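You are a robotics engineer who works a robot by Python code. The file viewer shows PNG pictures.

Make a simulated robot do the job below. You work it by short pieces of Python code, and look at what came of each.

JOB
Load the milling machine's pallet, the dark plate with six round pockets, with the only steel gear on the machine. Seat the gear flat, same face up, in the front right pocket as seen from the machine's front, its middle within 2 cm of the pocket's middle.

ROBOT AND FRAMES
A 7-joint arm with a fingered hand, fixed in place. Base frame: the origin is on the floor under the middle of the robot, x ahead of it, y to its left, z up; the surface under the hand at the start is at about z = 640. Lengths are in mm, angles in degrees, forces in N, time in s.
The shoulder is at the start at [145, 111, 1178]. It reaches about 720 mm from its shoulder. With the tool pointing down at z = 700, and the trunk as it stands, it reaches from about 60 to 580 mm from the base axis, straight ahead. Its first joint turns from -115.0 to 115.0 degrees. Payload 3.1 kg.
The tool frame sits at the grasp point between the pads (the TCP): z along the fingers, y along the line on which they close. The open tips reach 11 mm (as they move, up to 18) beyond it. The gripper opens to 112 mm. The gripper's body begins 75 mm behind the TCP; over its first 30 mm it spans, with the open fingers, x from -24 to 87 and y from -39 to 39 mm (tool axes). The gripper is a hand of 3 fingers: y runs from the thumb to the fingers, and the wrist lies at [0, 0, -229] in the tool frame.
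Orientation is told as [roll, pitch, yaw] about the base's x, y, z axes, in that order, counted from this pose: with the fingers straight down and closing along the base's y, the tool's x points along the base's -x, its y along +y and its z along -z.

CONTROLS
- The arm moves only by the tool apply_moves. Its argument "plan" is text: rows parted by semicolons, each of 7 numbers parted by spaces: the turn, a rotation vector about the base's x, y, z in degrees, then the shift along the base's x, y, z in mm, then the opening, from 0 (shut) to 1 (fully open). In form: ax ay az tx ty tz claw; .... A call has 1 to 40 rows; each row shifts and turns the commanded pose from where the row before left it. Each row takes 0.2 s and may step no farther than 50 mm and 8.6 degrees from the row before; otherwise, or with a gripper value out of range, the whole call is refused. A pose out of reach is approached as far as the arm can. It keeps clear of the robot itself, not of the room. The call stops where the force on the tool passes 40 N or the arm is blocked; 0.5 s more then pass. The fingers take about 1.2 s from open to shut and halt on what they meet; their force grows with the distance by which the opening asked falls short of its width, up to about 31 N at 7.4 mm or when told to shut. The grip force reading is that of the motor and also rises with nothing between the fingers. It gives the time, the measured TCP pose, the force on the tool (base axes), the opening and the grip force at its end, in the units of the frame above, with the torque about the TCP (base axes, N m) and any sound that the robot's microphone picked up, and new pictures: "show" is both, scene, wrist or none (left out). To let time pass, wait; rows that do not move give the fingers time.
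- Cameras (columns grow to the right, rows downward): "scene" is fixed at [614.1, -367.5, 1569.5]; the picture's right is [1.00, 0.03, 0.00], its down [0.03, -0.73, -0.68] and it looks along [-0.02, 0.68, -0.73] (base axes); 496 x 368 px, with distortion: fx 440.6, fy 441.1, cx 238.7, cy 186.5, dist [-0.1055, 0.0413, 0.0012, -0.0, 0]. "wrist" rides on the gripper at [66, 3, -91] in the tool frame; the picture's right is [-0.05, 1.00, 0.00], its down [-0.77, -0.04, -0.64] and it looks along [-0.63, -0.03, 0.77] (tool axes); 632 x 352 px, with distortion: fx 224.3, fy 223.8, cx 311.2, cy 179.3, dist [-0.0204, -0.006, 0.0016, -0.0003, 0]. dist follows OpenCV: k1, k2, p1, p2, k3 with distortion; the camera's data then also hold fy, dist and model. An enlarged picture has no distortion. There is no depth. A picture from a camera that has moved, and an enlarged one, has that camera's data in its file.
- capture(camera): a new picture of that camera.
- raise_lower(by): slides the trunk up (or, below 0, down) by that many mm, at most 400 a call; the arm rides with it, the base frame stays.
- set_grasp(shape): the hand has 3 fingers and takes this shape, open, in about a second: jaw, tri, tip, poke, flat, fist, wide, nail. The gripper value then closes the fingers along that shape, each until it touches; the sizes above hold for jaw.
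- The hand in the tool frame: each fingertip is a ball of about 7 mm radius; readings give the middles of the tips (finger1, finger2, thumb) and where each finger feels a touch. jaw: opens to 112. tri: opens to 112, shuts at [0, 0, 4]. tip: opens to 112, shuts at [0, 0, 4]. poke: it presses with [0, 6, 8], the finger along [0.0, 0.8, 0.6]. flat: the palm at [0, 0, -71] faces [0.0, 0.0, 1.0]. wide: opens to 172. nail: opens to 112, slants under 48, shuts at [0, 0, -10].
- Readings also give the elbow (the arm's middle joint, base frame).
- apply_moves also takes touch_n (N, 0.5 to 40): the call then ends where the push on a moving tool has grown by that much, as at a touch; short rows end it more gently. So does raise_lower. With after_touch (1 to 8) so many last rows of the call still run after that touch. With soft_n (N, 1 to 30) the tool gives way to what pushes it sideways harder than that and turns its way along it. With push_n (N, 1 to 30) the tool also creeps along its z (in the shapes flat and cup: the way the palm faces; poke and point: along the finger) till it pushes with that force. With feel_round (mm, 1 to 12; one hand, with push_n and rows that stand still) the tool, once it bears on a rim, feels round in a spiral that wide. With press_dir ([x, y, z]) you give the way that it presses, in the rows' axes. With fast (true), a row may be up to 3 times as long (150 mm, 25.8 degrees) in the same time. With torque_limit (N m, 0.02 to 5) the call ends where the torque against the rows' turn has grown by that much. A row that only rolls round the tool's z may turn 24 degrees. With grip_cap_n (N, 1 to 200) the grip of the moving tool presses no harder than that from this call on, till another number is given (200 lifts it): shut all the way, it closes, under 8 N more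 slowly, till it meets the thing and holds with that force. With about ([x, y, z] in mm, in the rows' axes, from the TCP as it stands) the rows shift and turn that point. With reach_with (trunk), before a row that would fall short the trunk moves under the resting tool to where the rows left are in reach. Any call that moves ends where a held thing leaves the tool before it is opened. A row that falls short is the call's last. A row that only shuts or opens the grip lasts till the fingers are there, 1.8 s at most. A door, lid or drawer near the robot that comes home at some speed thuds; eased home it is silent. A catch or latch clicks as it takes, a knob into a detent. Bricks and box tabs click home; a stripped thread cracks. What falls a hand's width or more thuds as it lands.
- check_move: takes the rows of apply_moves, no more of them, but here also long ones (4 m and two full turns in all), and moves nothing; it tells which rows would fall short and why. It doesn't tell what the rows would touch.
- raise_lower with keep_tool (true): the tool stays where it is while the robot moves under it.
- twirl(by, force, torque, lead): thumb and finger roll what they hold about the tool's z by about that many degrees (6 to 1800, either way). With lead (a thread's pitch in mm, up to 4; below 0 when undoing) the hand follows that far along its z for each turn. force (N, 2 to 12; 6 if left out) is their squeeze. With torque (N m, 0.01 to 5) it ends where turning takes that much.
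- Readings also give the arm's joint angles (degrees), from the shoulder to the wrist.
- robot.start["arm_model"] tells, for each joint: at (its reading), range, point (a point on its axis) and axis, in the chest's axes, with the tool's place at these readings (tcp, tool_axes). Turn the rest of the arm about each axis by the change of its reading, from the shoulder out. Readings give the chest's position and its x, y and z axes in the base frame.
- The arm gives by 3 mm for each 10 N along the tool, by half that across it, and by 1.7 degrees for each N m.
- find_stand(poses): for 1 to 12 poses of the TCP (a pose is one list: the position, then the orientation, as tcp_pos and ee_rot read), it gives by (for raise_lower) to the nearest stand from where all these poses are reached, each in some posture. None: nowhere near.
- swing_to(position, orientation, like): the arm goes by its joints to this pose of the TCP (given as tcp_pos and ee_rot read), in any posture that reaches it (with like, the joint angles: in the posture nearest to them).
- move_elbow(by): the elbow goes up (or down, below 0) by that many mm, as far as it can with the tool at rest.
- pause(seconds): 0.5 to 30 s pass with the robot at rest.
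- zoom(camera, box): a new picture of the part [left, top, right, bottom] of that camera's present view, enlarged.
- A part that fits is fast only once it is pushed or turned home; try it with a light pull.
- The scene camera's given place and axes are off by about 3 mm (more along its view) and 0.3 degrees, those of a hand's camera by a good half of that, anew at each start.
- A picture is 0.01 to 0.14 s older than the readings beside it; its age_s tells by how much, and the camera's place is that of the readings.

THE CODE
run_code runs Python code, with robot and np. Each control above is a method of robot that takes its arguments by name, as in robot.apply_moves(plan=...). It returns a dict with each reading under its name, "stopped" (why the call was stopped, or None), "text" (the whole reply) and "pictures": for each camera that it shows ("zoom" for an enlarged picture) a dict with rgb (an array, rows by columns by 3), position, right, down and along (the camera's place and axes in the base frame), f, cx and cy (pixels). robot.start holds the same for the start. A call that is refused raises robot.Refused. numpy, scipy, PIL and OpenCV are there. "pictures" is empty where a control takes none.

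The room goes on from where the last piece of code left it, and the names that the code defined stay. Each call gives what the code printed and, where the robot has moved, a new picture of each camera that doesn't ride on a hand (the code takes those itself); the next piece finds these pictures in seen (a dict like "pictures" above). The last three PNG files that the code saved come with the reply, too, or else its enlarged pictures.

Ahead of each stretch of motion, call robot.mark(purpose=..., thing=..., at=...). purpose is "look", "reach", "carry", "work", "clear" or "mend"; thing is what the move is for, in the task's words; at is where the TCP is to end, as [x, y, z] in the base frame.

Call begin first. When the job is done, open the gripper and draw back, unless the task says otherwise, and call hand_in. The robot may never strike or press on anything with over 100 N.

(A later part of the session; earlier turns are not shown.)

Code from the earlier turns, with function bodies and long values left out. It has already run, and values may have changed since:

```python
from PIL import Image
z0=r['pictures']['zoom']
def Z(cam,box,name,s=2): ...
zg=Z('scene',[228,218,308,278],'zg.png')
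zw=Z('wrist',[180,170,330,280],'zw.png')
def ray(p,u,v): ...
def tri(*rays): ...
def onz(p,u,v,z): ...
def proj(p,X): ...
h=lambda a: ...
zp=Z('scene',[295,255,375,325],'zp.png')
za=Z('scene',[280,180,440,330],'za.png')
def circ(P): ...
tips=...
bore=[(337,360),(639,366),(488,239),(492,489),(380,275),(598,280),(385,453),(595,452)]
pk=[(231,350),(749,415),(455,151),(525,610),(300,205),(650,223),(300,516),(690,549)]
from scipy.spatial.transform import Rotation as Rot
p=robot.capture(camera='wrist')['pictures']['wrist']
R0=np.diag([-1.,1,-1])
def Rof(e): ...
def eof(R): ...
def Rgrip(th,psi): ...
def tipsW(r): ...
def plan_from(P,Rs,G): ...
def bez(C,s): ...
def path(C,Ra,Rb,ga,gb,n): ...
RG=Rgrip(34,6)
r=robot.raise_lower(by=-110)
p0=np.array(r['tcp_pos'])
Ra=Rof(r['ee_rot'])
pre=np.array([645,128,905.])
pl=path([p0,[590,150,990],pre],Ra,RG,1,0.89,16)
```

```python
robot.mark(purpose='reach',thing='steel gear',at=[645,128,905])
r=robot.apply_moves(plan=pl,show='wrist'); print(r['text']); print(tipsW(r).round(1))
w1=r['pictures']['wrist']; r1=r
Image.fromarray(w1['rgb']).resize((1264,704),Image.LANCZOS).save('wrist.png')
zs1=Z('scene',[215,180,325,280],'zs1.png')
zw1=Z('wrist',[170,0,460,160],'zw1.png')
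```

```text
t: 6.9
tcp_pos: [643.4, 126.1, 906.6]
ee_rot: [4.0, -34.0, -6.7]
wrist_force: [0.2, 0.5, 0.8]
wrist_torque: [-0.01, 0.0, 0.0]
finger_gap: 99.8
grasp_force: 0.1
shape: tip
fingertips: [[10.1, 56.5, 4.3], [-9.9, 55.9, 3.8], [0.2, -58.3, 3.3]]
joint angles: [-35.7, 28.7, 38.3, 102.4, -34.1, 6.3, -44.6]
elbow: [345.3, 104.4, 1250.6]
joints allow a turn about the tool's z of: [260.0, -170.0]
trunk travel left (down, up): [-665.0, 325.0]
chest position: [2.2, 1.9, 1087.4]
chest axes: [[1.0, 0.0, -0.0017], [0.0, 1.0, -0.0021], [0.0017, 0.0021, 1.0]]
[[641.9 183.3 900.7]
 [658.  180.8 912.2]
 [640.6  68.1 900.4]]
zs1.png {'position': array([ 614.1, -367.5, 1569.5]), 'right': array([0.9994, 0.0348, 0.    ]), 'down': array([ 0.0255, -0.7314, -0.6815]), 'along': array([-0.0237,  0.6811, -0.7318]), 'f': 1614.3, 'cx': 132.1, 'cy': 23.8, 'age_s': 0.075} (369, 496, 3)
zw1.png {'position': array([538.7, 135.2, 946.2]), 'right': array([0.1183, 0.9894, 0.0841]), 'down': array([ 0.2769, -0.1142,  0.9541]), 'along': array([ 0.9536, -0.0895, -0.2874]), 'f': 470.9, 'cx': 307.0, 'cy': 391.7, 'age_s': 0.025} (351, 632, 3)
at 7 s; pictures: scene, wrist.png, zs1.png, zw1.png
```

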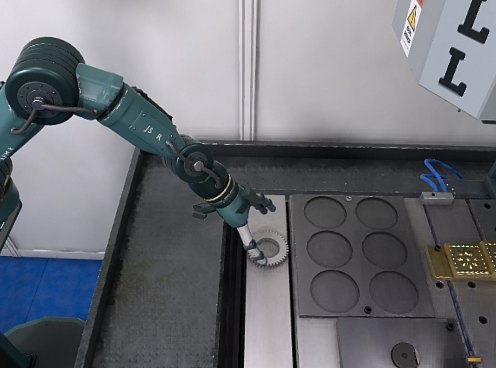

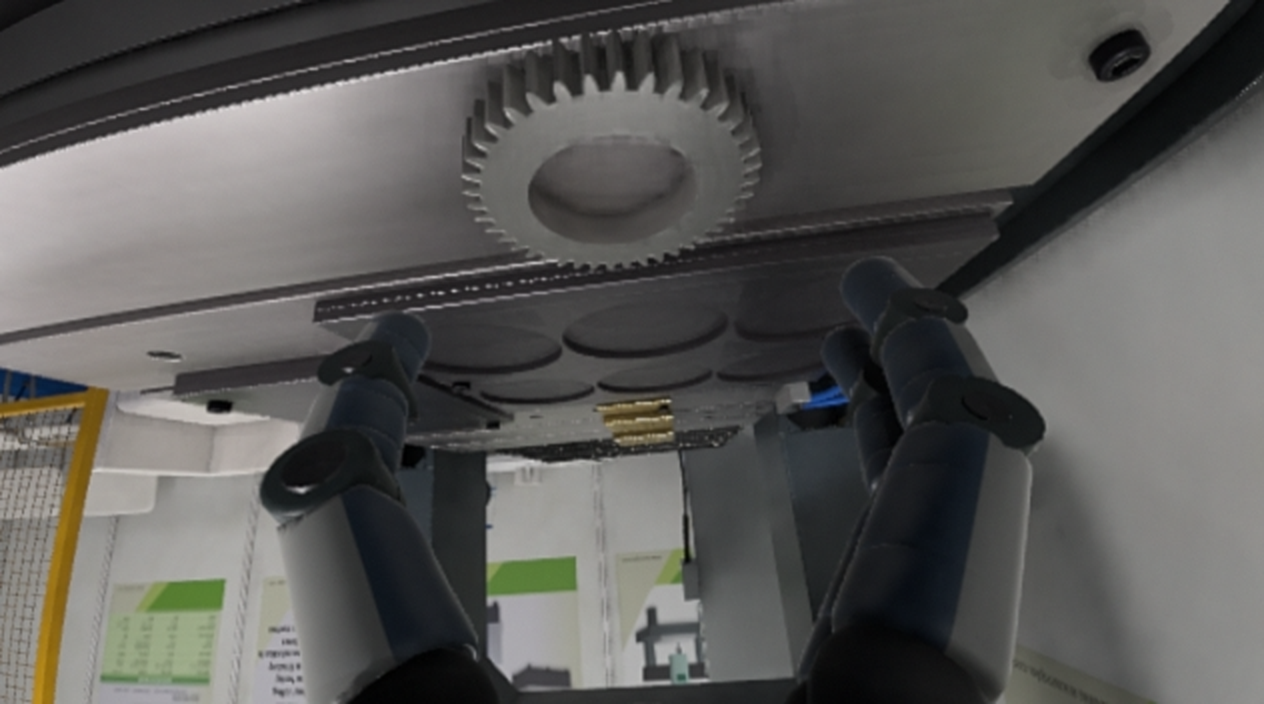

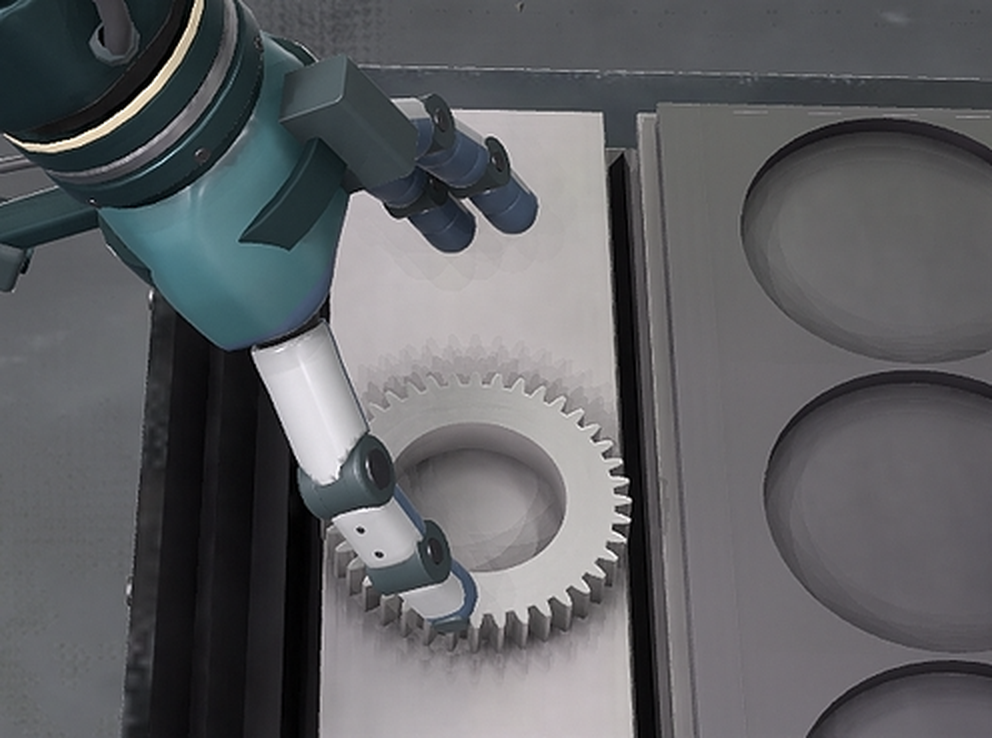

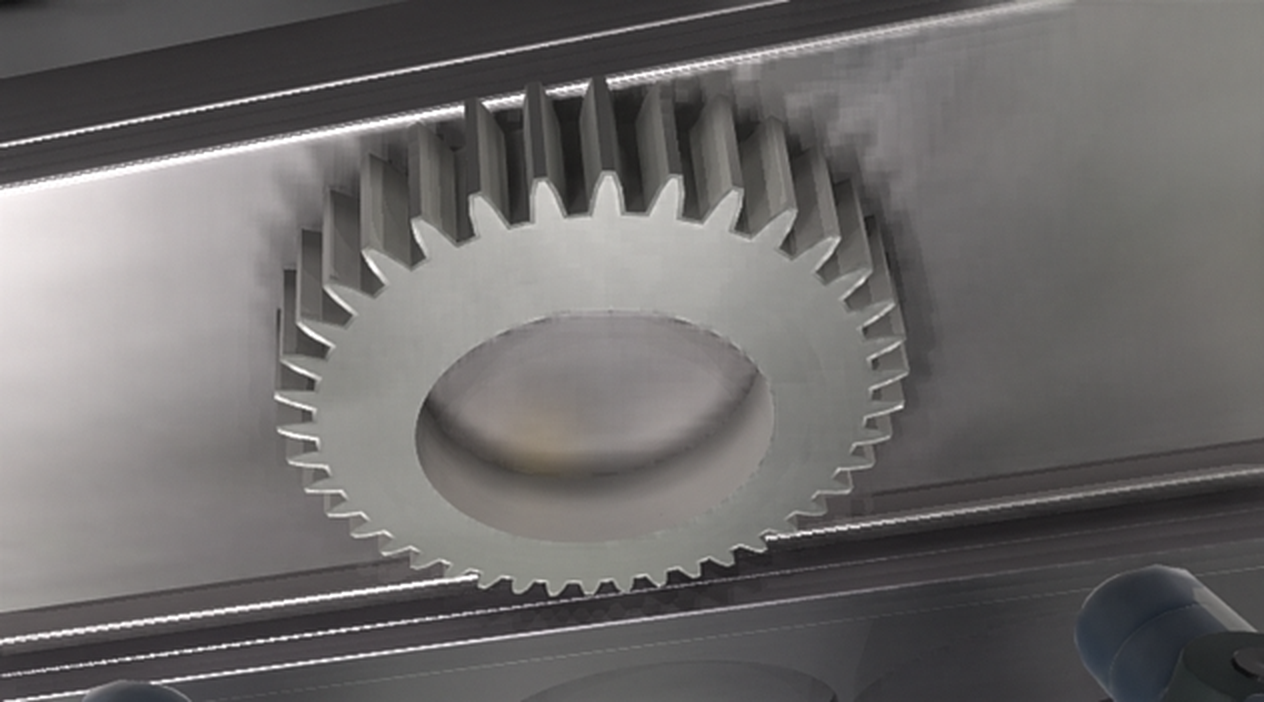

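```python
from PIL import ImageDraw
from scipy.optimize import least_squares
wt=[(608,175),(541,180),(677,178),(475,197),(739,191),(415,220),(795,212),(364,252),(839,240),(325,286),(871,272),(297,323),(893,305),(282,359),(276,396),(279,431),(288,461),(306,490),(328,516),(353,538),(382,556),(413,570),(448,582),(483,589),(519,594),(555,596),(591,596),(626,592),(661,586),(696,576),(730,565),(762,551),(904,405),(907,374)]
wb=[(415,437),(775,412),(600,310),(590,542),(470,346),(730,340),(460,505),(720,500)]
for z in (860,862,864,866,868):
    print(z,circ([onz(zw1,h(u),h(v),z) for u,v in wt]),circ([onz(zw1,h(u),h(v),z) for u,v in wb]),'scene',circ([onz(zg,h(u),h(v),z) for u,v in tips]))
T=onz(zw1,h(608),h(175),865)
for d in (10,11,12,13): print(d,proj(zw1,T-[0,0,d])*2+0.5)
def over(p,pts,name,s=2,rad=7,circles=()):
    im=Image.fromarray(p['rgb']); im=im.resize((im.width*s,im.height*s),Image.LANCZOS); D=ImageDraw.Draw(im)
    for X in pts:
        u,v=(proj(p,X)[0]+0.5)*s-0.5; rr=rad*p['f']*s/((X-p['position'])@p['along'])
        D.ellipse([u-rr,v-rr,u+rr,v+rr],outline=(255,0,0)); D.point([u,v],fill=(255,255,0))
    for c,rr,col in circles:
        a=np.linspace(0,2*np.pi,100); Q=(proj(p,np.array(c)+rr*np.c_[np.cos(a),np.sin(a),0*a])+0.5)*s-0.5
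        D.line([tuple(q) for q in Q],fill=col)
    im.save(name)
over(zs1,tipsW(r1),'o1.png')
zw1b=robot.zoom(camera='wrist',box=[160,90,480,230])['pictures']['zoom']
over(zw1b,tipsW(r1),'o2.png',circles=[((773.4,37.7,864.8),45,(0,255,0)),((773,128,864.8),45,(0,255,0)),((880,128,864.8),45,(0,255,0))])
```

```text
860 (array([655.8, 125.7]), np.float64(88.0), np.float64(0.46)) (array([654.9, 126.1]), np.float64(51.2), np.float64(0.61)) scene (array([652.9, 132.3]), np.float64(82.0), np.float64(0.57))
862 (array([653.1, 125.9]), np.float64(86.0), np.float64(0.45)) (array([652.2, 126.3]), np.float64(50.1), np.float64(0.59)) scene (array([652.8, 130.9]), np.float64(81.7), np.float64(0.57))
864 (array([650.3, 126.2]), np.float64(83.9), np.float64(0.44)) (array([649.5, 126.5]), np.float64(48.9), np.float64(0.58)) scene (array([652.7, 129.5]), np.float64(81.5), np.float64(0.57))
866 (array([647.6, 126.4]), np.float64(81.9), np.float64(0.43)) (array([646.8, 126.7]), np.float64(47.7), np.float64(0.57)) scene (array([652.6, 128.1]), np.float64(81.3), np.float64(0.57))
868 (array([644.9, 126.6]), np.float64(79.9), np.float64(0.42)) (array([644.1, 126.9]), np.float64(46.5), np.float64(0.55)) scene (array([652.5, 126.7]), np.float64(81.1), np.float64(0.57))
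10 [[599.72546576  96.86467448]]
11 [[598.91853804  89.31721871]]
12 [[598.11658792  81.81632001]]
13 [[597.31956947  74.36154892]]
at 7 s; pictures: o1.png, o2.png
```

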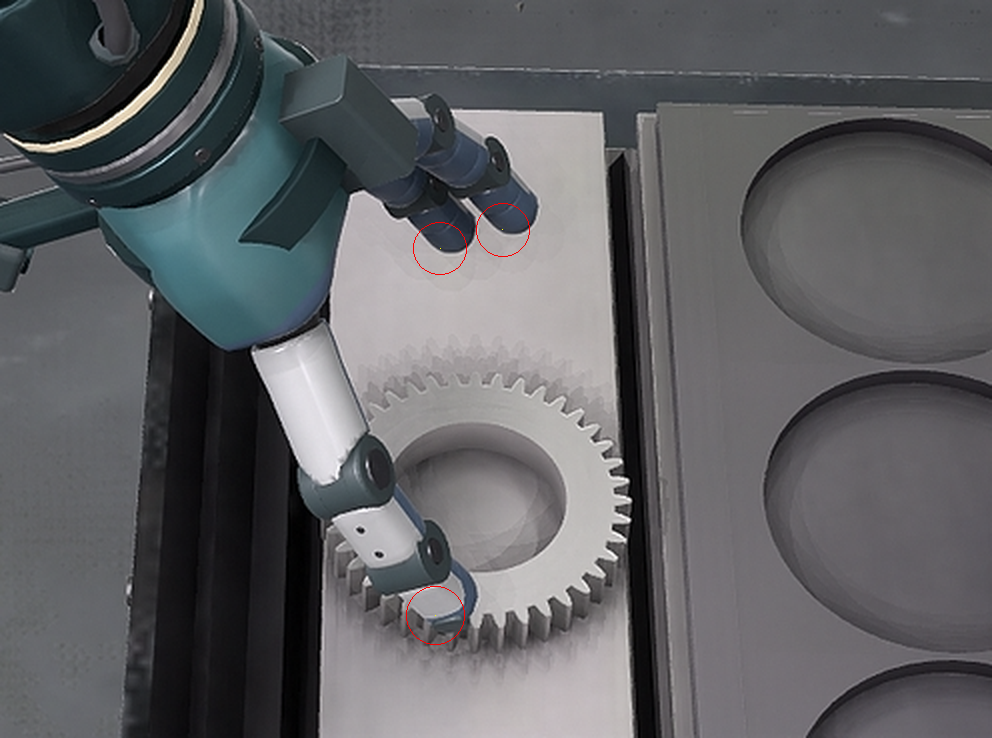

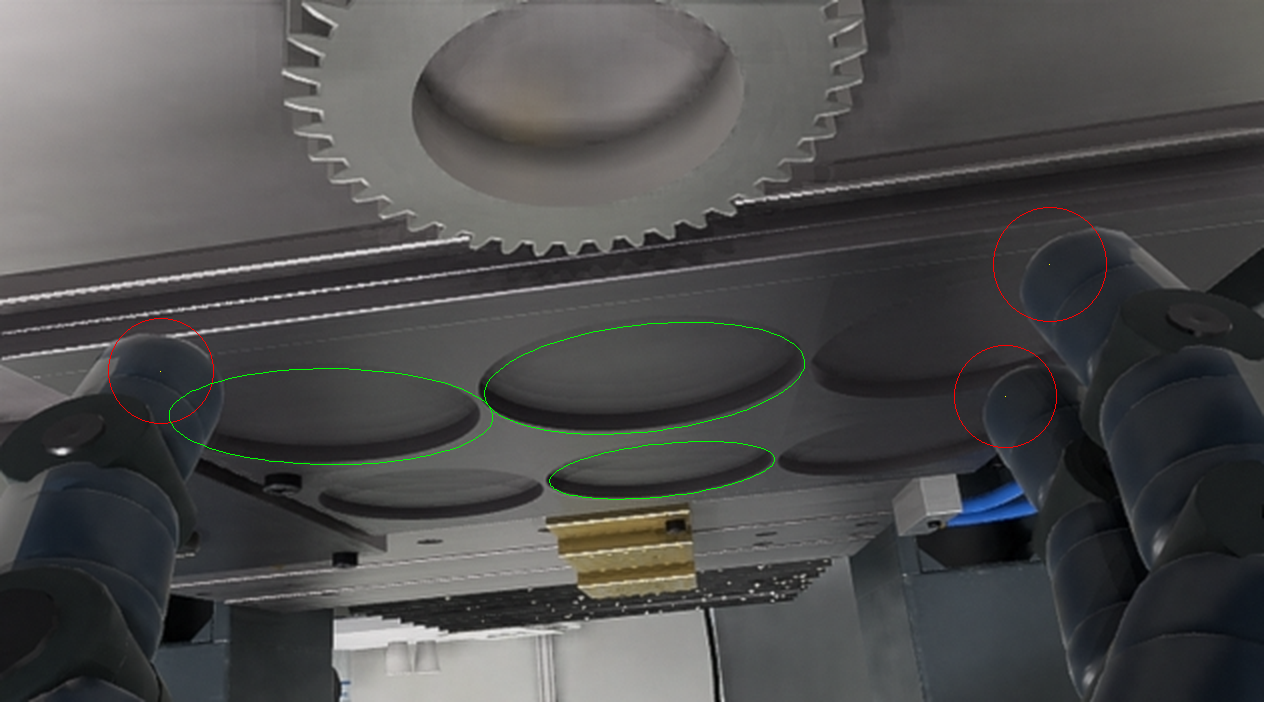

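```python
TW=tipsW(r1)
for i,(a,b) in enumerate([((450,226),(1078,287)),((514,209),(1033,414)),((448,600),(167,388))]):
    X,e=tri(ray(zs1,h(a[0]),h(a[1])),ray(zw1b,h(b[0]),h(b[1]))); print(X,e,(X-TW[i]).round(1),((X-TW[i])@Rof(r1['ee_rot'])).round(1))
zt1=robot.zoom(camera='scene',box=[240,188,290,226])['pictures']['zoom']; over(zt1,TW,'o1.png')
zt2=robot.zoom(camera='scene',box=[232,232,282,270])['pictures']['zoom']; over(zt2,TW,'o2.png')
zt3=robot.zoom(camera='wrist',box=[380,110,520,200])['pictures']['zoom']; over(zt3,TW,'o3.png')
```

```text
[644.5 187.9 903.5] [0.8, 0.8] [2.6 4.6 2.8] [-3.3  4.9 -0.9]
[661.  185.4 914.7] [0.5, 0.5] [3.  4.6 2.5] [-3.4  5.  -0.4]
[642.5  69.4 903.2] [1.5, 1.5] [1.9 1.3 2.8] [-3.   1.6 -1.2]
at 7 s; pictures: o1.png, o2.png, o3.png
```

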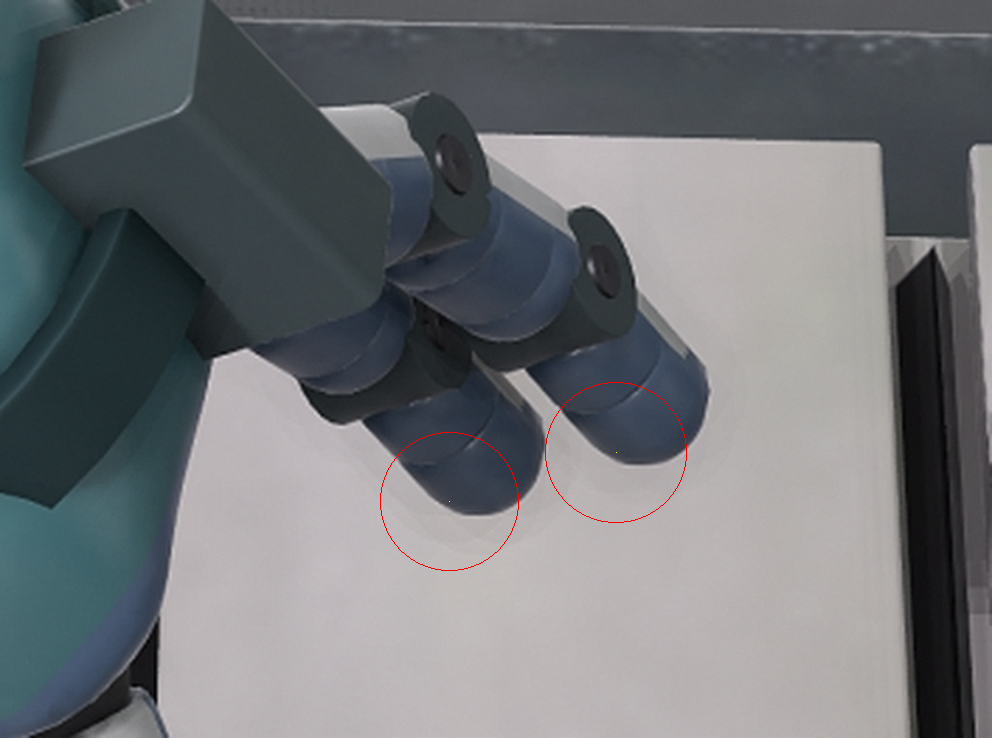

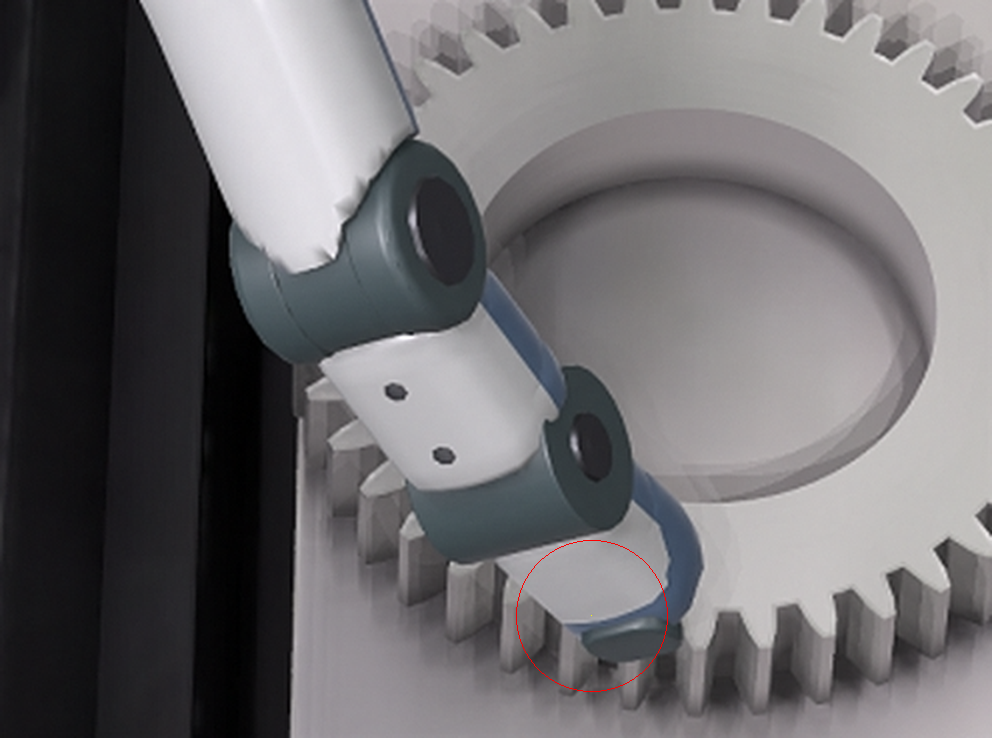

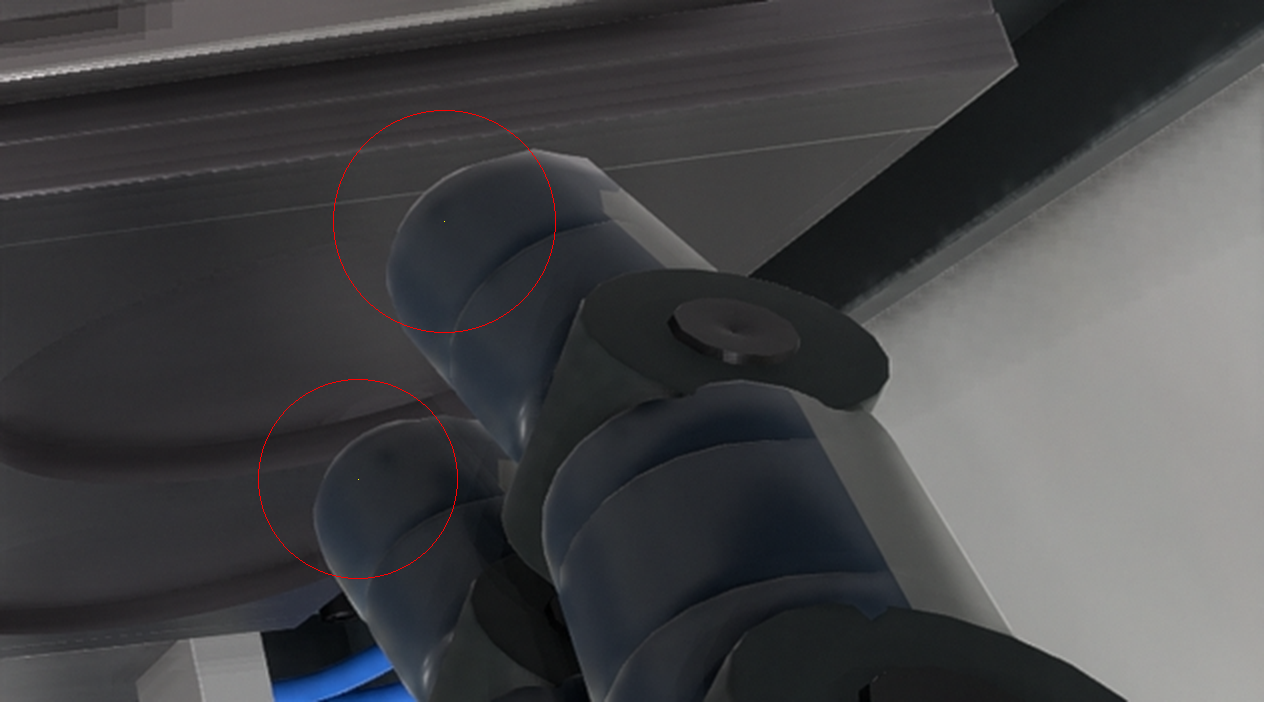

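```python
def corr(p,c):
    A=np.array([p['right'],p['down'],p['along']]).T
    B=A@Rot.from_rotvec(c[3:6],degrees=True).as_matrix()
    q=dict(p); q['position']=np.array(p['position'])+A@c[:3]; q['right'],q['down'],q['along']=B.T
    return q
H=lambda L:[(h(u),h(v)) for u,v in L]
# circle observations: (picture, cam, name, points)
pkFM_s=H([(227,322),(451,345),(315,243),(358,425),(260,260),(410,275),(262,392),(420,405)])
pkFM_w=H([(480,390),(803,362),(580,431),(690,421),(530,350),(680,322),(770,335),(520,422)])
pkFR_w=H([(480,412),(440,445),(340,461),(240,453)])
Cobs=[(zg,'s','g',H(tips)),(zg,'s','b',H(bore)),(zw1,'w','g',H(wt)),(zw1,'w','b',H(wb)),(zp,'s','FR',H(pk)),(za,'s','FM',pkFM_s),(zw1b,'w','FM',pkFM_w),(zw1b,'w','FR',pkFR_w),
      (zw,'w','FM',H([(362,425),(582,447),(440,371),(500,500),(395,475),(555,405)])),(zw,'w','b',H([(443,247),(400,282),(360,192),(420,211)]))]
Tobs=[(zt1,'s',0,(h(474),h(446))),(zt1,'s',1,(h(640),h(395))),(zt2,'s',2,(h(628),h(575))),(zt3,'w',0,(h(497),h(262))),(zt3,'w',1,(h(413),h(516))),(zw1b,'w',2,(h(167),h(388)))]
Pobs=[(z0,'s',0,(78.5,61.5)),(zw,'w',0,(h(722),h(180))),(w1,'w',0,(h(1115),h(60)))]
Rt1=Rof(r1['ee_rot'])
def res(x):
    cs,cw=x[:6],x[6:12]; g=x[12:15]; rg,rb=x[15:17]; FR=x[17:20]; FM=np.r_[x[20:22],x[19]]; rp=x[22]; B=x[23:26]; sh=x[26]; out=x[27]
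    cam={'s':cs,'w':cw}; C={'g':(g,rg),'b':(g,rb),'FR':(FR,rp),'FM':(FM,rp)}
    R=[]
    for p,c,n,pts in Cobs:
        q=corr(p,cam[c]); ctr,rr=C[n]; sg=0.6 if n in'gb' and p is not zw else 1.2
        R+=[(np.linalg.norm(onz(q,u,v,ctr[2])[:2]-ctr[:2])-rr)/sg/np.sqrt(max(1,len(pts)/10)) for u,v in pts]
    for p,c,i,(u,v) in Tobs:
        o,d=ray(corr(p,cam[c]),u,v); X=TW[i]+Rt1@np.array([0,out*(1 if i<2 else -1),-sh]); R+=list(np.cross(X-o,d)/0.6)
    for p,c,i,(u,v) in Pobs:
        o,d=ray(corr(p,cam[c]),u,v); R+=list(np.cross(B-o,d)/1.2)
    R+=list(cs/[3,3,5,.3,.3,.3])+list(cw/[1.8,1.8,3,.2,.2,.2])+[sh/1.0,out/0.7]
    return np.array(R)
x0=np.r_[np.zeros(12),650,126,865,40.6,24,772,36,865,772,127,45,634,253,858,0,0]
S=least_squares(res,x0); x=S.x; sd=np.sqrt(np.diag(np.linalg.inv(S.jac.T@S.jac)))
np.set_printoptions(suppress=True,precision=2,linewidth=150)
print('cs',x[:6],'cw',x[6:12]);print('gear',x[12:17],sd[12:15]);print('FR',x[17:20],sd[17:20],'FM',x[20:23],'sh',x[26:],'cost',S.cost,len(S.fun))
cs,cw=x[:6].copy(),x[6:12].copy(); Gc=x[12:15].copy(); FR=x[17:20].copy()
```

```text
cs [-1.39  0.95  0.18 -0.24 -0.08  0.32] cw [-2.   -2.11  2.76  0.14  0.04 -0.13]
gear [649.33 124.49 862.49  40.81  23.9 ] [0.62 0.36 0.8 ]
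FR [769.67  33.77 861.51] [1.13 0.75 0.73] FM [770.68 125.27  44.3 ] sh [0.26 0.32] cost 24.585248274787865 141
at 7 s; pictures: none, as the robot has not moved
```

```python
tl=np.array([[10.1,47,4.3],[-9.9,46.5,3.8],[0.2,-48.8,3.3]])
Rc=Rof(r1['ee_rot']); v=Rc@(tl[0]-tl[2]); print(v)
Rg=Rot.from_rotvec([-np.arctan2(v[2],v[1]),0,0]).as_matrix()@Rc
mid=(tl[0]+tl[2])/2
tgt=np.array([Gc[0],Gc[1],860.0])-Rg@mid; print(tgt,(tgt+tl@Rg.T))
robot.mark(purpose='reach',thing='steel gear',at=tgt.round(1).tolist())
p0=np.array(r1['tcp_pos'])
pl=path([p0,[tgt[0],tgt[1],890],tgt],Rc,Rg,0.89,0.89,8)
r=robot.apply_moves(plan=pl,touch_n=4,show='wrist'); print(r['text']); print(tipsW(r).round(1)); r2=r
GC=[(Gc,40.8,(0,255,0))]
zs2=corr(robot.zoom(camera='scene',box=[225,205,315,280])['pictures']['zoom'],cs); over(zs2,tipsW(r),'o1.png',circles=GC)
zw2=corr(robot.zoom(camera='wrist',box=[160,70,480,240])['pictures']['zoom'],cw); over(zw2,tipsW(r),'o2.png',circles=GC)
```

```text
[-0.15 96.31 -0.82]
[651.51 124.82 866.08] [[649.26 172.65 860.  ]
 [665.41 170.11 871.55]
 [649.41  76.33 860.  ]]
t: 9.4
tcp_pos: [649.5, 124.6, 865.1]
ee_rot: [4.4, -33.7, -7.5]
wrist_force: [0.1, 0.5, 1.7]
wrist_torque: [-0.11, 0.01, -0.02]
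finger_gap: 99.5
grasp_force: 0.1
shape: tip
fingertips: [[10.1, 56.5, 4.3], [-9.9, 55.9, 3.8], [0.2, -58.3, 3.3]]
touch: [-, -, [5.1, -64.2, 10.1]]
joint angles: [-43.5, 39.5, 48.6, 95.2, -38.9, 2.9, -41.6]
elbow: [361.4, 112.0, 1218.6]
joints allow a turn about the tool's z of: [260.0, -210.0]
trunk travel left (down, up): [-665.0, 325.0]
chest position: [2.0, 2.1, 1087.4]
chest axes: [[1.0, 0.0, -0.0016], [0.0, 1.0, -0.0022], [0.0016, 0.0022, 1.0]]
[[648.5 181.9 859.5]
 [664.7 179.1 871. ]
 [646.1  66.7 858.5]]
at 9 s; pictures: scene, o1.png, o2.png
```

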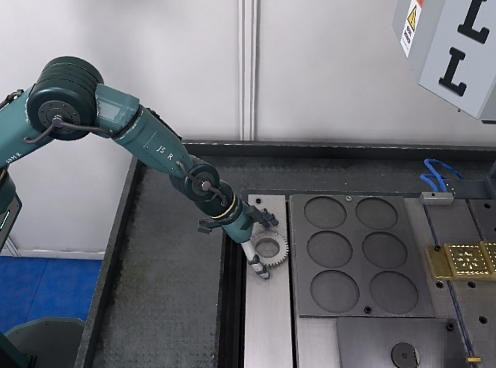

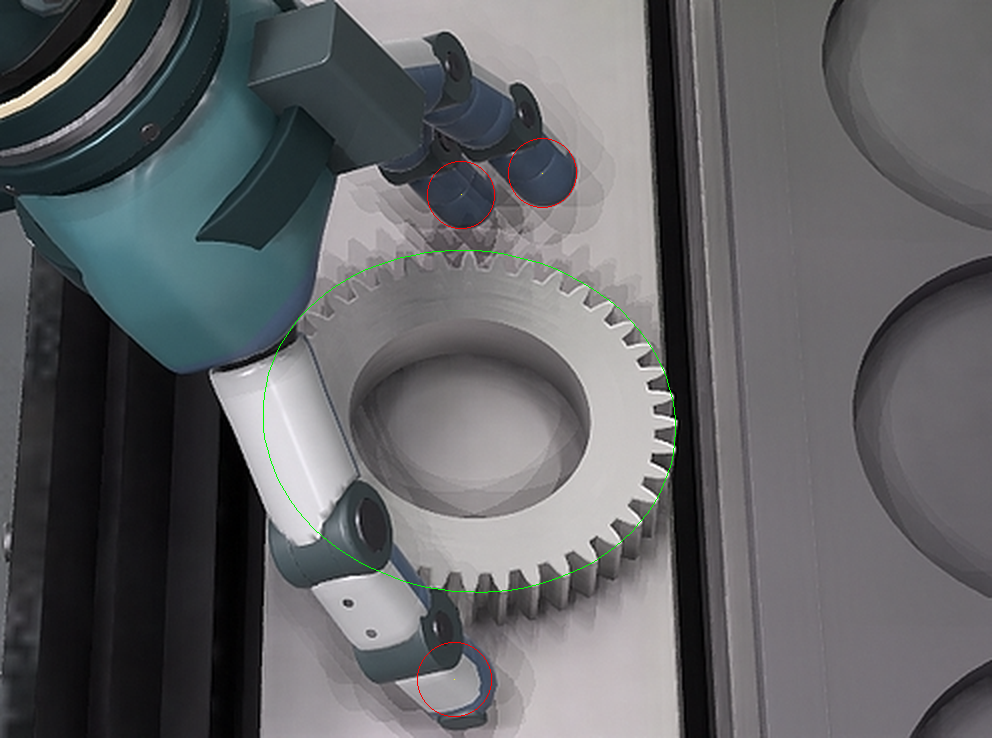

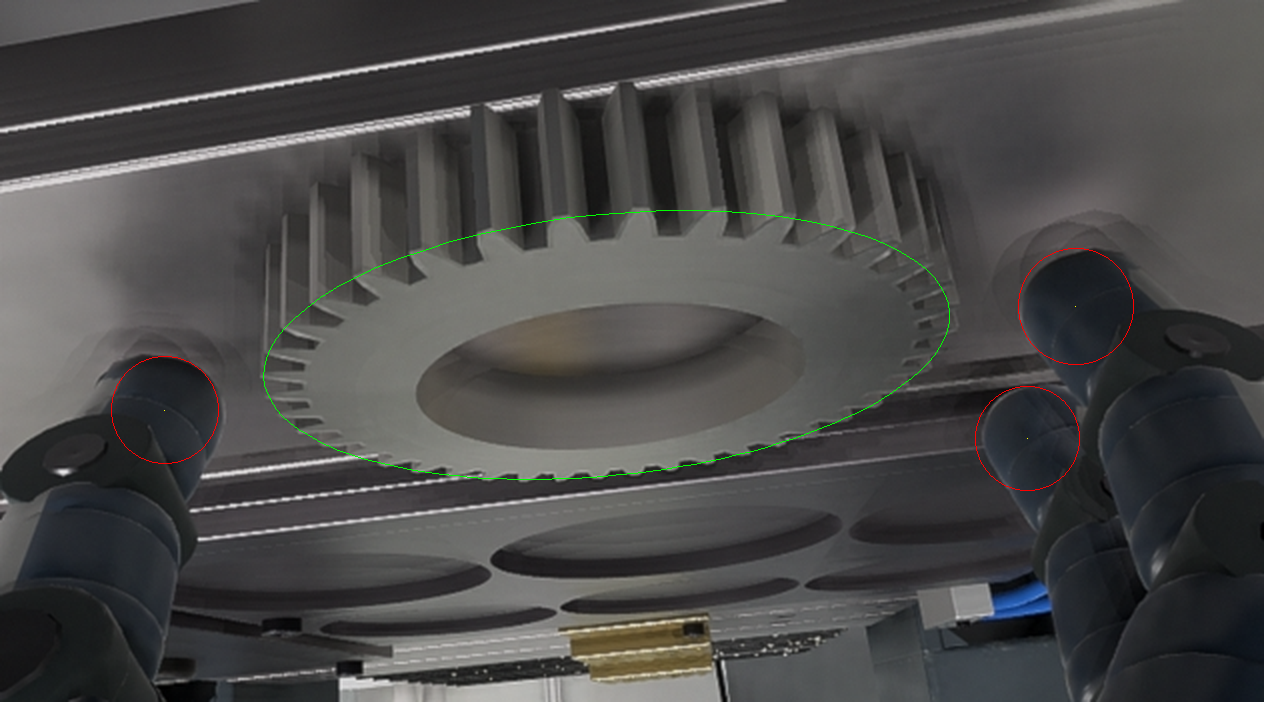

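```python
print('table z',(np.array(r2['tcp_pos'])+Rof(r2['ee_rot'])@[5.1,-64.2,10.1]))
robot.mark(purpose='reach',thing='steel gear',at=[651.5,124.7,866.2])
r=robot.apply_moves(plan="0 0 0.5 2 0.1 1.1 0.85; 0 0 0 0 0 0 0.79; 0 0 0 0 0 0 0.74; 0 0 0 0 0 0 0.70; 0 0 0 0 0 0 0.655; 0 0 0 0 0 0 0.655",show='wrist'); print(r['text']); print(tipsW(r).round(1)); r3=r
zs3=corr(robot.zoom(camera='scene',box=[225,205,315,280])['pictures']['zoom'],cs); over(zs3,tipsW(r),'o1.png',circles=GC)
zw3=corr(robot.zoom(camera='wrist',box=[160,70,480,240])['pictures']['zoom'],cw); over(zw3,tipsW(r),'o2.png',circles=GC)
```

```text
table z [645.29  61.37 849.79]
t: 11.3
tcp_pos: [653.0, 125.4, 866.2]
ee_rot: [4.7, -33.6, -7.1]
wrist_force: [0.1, -0.6, 0.2]
mean force: [0.26, -0.28, 0.32]
wrist_torque: [-0.06, 0.01, 0.02]
finger_gap: 71.7
grasp_force: 2.3
shape: tip
fingertips: [[9.5, 46.8, 3.9], [-9.6, 38.8, 4.6], [0.6, -43.5, 3.7]]
touch: [[9.5, 42.6, 4.1], -, [0.8, -38.3, 4.2]]
joint angles: [-40.3, 35.8, 47.9, 96.1, -38.1, 2.6, -42.2]
elbow: [364.4, 105.0, 1221.8]
joints allow a turn about the tool's z of: [260.0, -200.0]
trunk travel left (down, up): [-665.0, 325.0]
chest position: [2.5, 2.1, 1087.3]
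chest axes: [[1.0, 0.0, -0.002], [0.0, 1.0, -0.0022], [0.002, 0.0022, 1.0]]
[[651.  173.  860.9]
 [666.5 163.1 870.3]
 [651.2  82.2 859.8]]
at 11 s; pictures: scene, o1.png, o2.png
```

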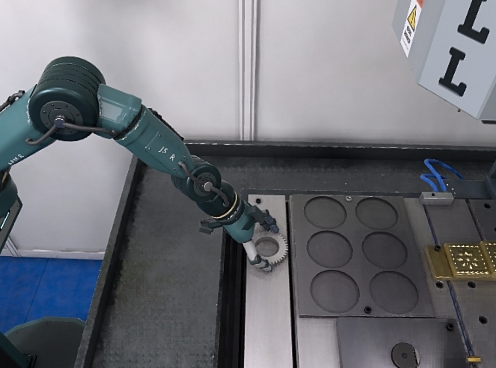

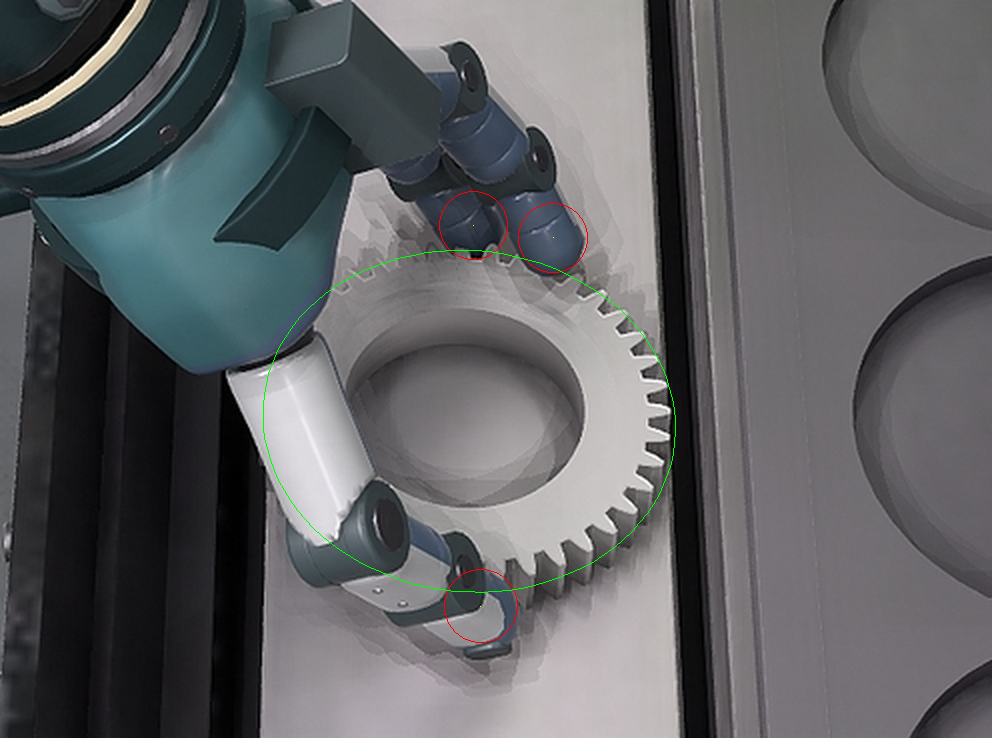

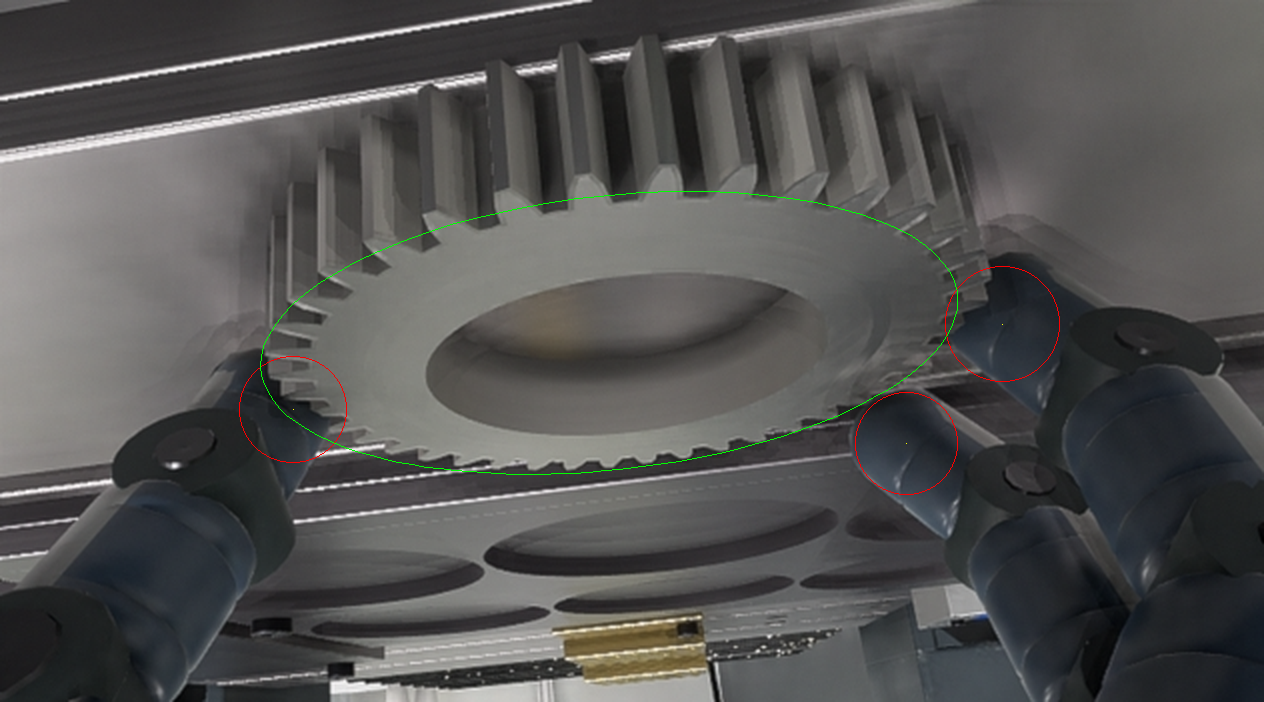

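```python
r=robot.apply_moves(plan="0 0 0 0 0 0 0.61; 0 0 0 0 0 0 0.57; 0 0 0 0 0 0 0.57",grip_cap_n=20,show='wrist'); print(r['text']); print(tipsW(r).round(1)); r4=r
zs4=corr(robot.zoom(camera='scene',box=[225,205,315,280])['pictures']['zoom'],cs); over(zs4,tipsW(r),'o1.png',circles=GC)
zw4=corr(robot.zoom(camera='wrist',box=[160,70,480,240])['pictures']['zoom'],cw); over(zw4,tipsW(r),'o2.png',circles=GC)
```

```text
t: 12.3
tcp_pos: [653.2, 125.3, 866.3]
ee_rot: [4.7, -33.6, -7.1]
wrist_force: [0.1, 0.1, 0.3]
mean force: [0.11, 0.19, -0.01]
wrist_torque: [-0.07, 0.02, 0.02]
finger_gap: 69.0
grasp_force: 20.0
shape: tip
fingertips: [[10.5, 46.3, 3.9], [-9.7, 38.3, 4.6], [0.0, -43.1, 3.9]]
touch: [[9.2, 41.8, 4.2], [-6.5, 39.1, 11.7], [0.4, -39.4, 3.9]]
joint angles: [-40.3, 35.8, 47.9, 96.1, -38.1, 2.6, -42.2]
elbow: [364.4, 105.0, 1221.8]
joints allow a turn about the tool's z of: [260.0, -200.0]
trunk travel left (down, up): [-665.0, 325.0]
chest position: [2.5, 2.0, 1087.4]
chest axes: [[1.0, 0.0, -0.0021], [0.0, 1.0, -0.0022], [0.0021, 0.0022, 1.0]]
[[650.3 172.5 860.4]
 [666.8 162.5 870.5]
 [652.   82.5 860.1]]
at 12 s; pictures: scene, o1.png, o2.png
```

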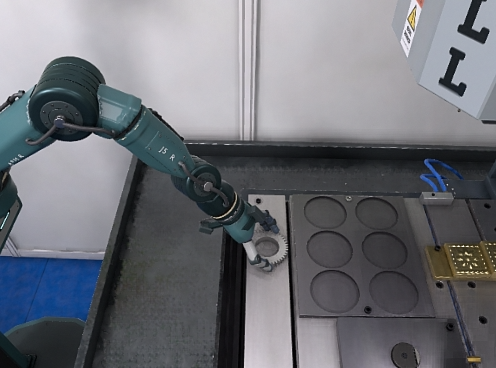

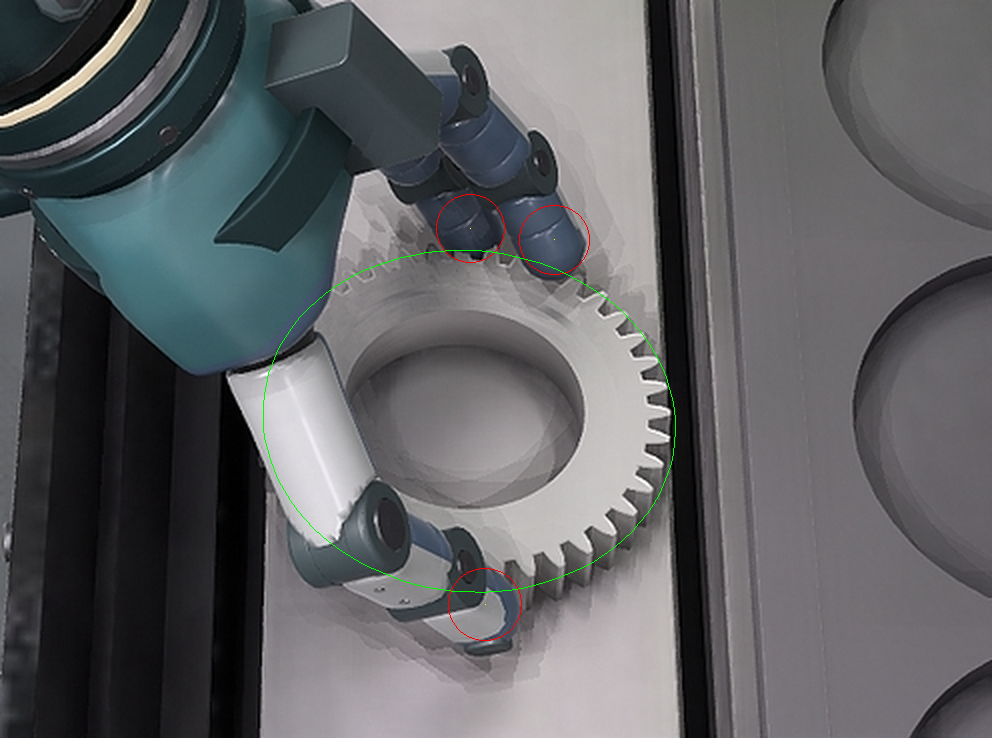

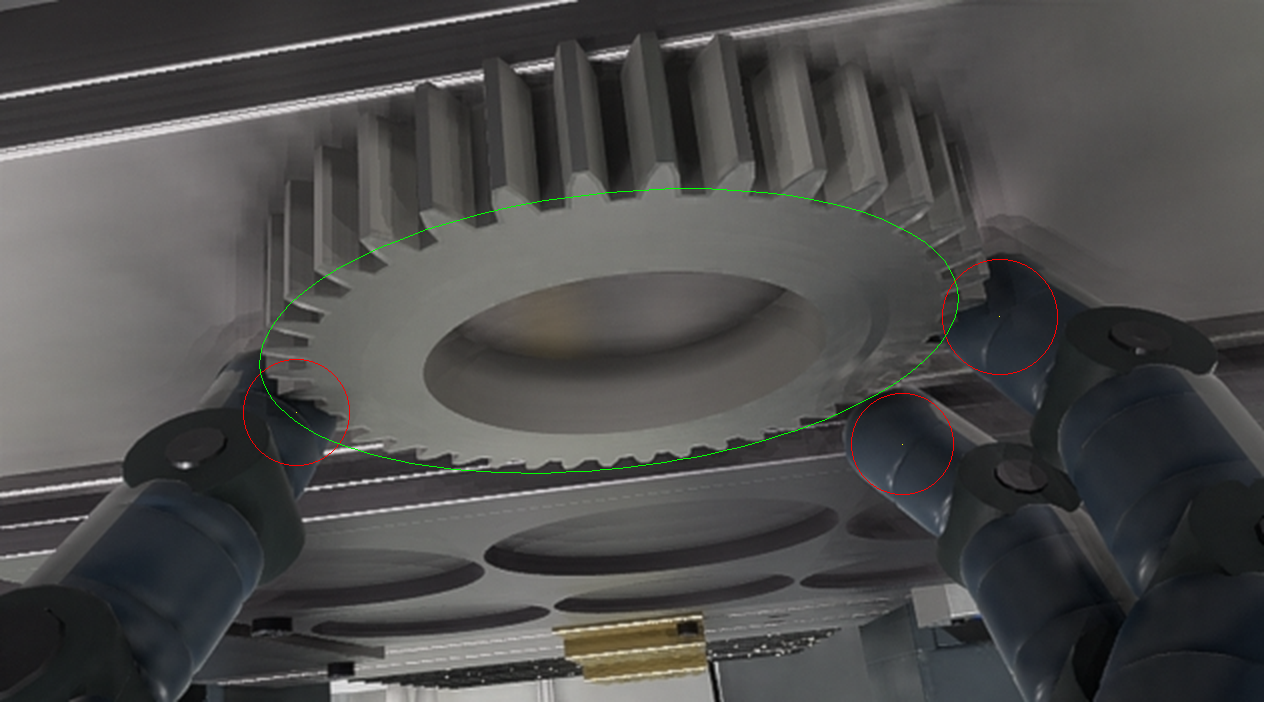

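```python
robot.mark(purpose='carry',thing='steel gear',at=[653,125,896])
r=robot.apply_moves(plan="0 0 0 0 0 2 0.57; 0 0 0 0 0 5 0.57; 0 0 0 0 0 8 0.57; 0 0 0 0 0 8 0.57; 0 0 0 0 0 5 0.57; 0 0 0 0 0 2 0.57",show='wrist'); print(r['text']); print(tipsW(r).round(1)); r5=r
G5=np.array([647.8,127.3,862.3])+np.array(r['tcp_pos'])-np.array(r4['tcp_pos'])
GC5=[(G5,40.8,(0,255,0))]
zs5=corr(robot.zoom(camera='scene',box=[225,195,315,270])['pictures']['zoom'],cs); over(zs5,tipsW(r),'o1.png',circles=GC5)
zw5=corr(robot.zoom(camera='wrist',box=[160,70,480,240])['pictures']['zoom'],cw); over(zw5,tipsW(r),'o2.png',circles=GC5)
```

```text
t: 13.8
tcp_pos: [654.8, 126.1, 895.6]
ee_rot: [4.9, -33.6, -7.2]
wrist_force: [-0.7, -0.1, -2.9]
wrist_torque: [0.02, -0.06, 0.0]
finger_gap: 68.9
grasp_force: 20.1
shape: tip
fingertips: [[10.5, 46.3, 3.9], [-9.7, 38.3, 4.6], [0.0, -43.1, 3.9]]
touch: [[9.2, 42.6, 3.7], [-6.3, 39.0, 12.3], [0.3, -39.4, 4.0]]
joint angles: [-31.8, 24.2, 41.0, 100.2, -33.7, 5.9, -44.1]
elbow: [357.1, 97.6, 1242.7]
joints allow a turn about the tool's z of: [260.0, -170.0]
trunk travel left (down, up): [-665.0, 325.0]
chest position: [2.2, 2.4, 1089.0]
chest axes: [[1.0, 0.0, -0.0023], [0.0, 1.0, -0.0021], [0.0023, 0.0021, 1.0]]
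[[651.9 173.3 889.8]
 [668.4 163.2 899.9]
 [653.6  83.3 889.3]]
at 14 s; pictures: scene, o1.png, o2.png
```

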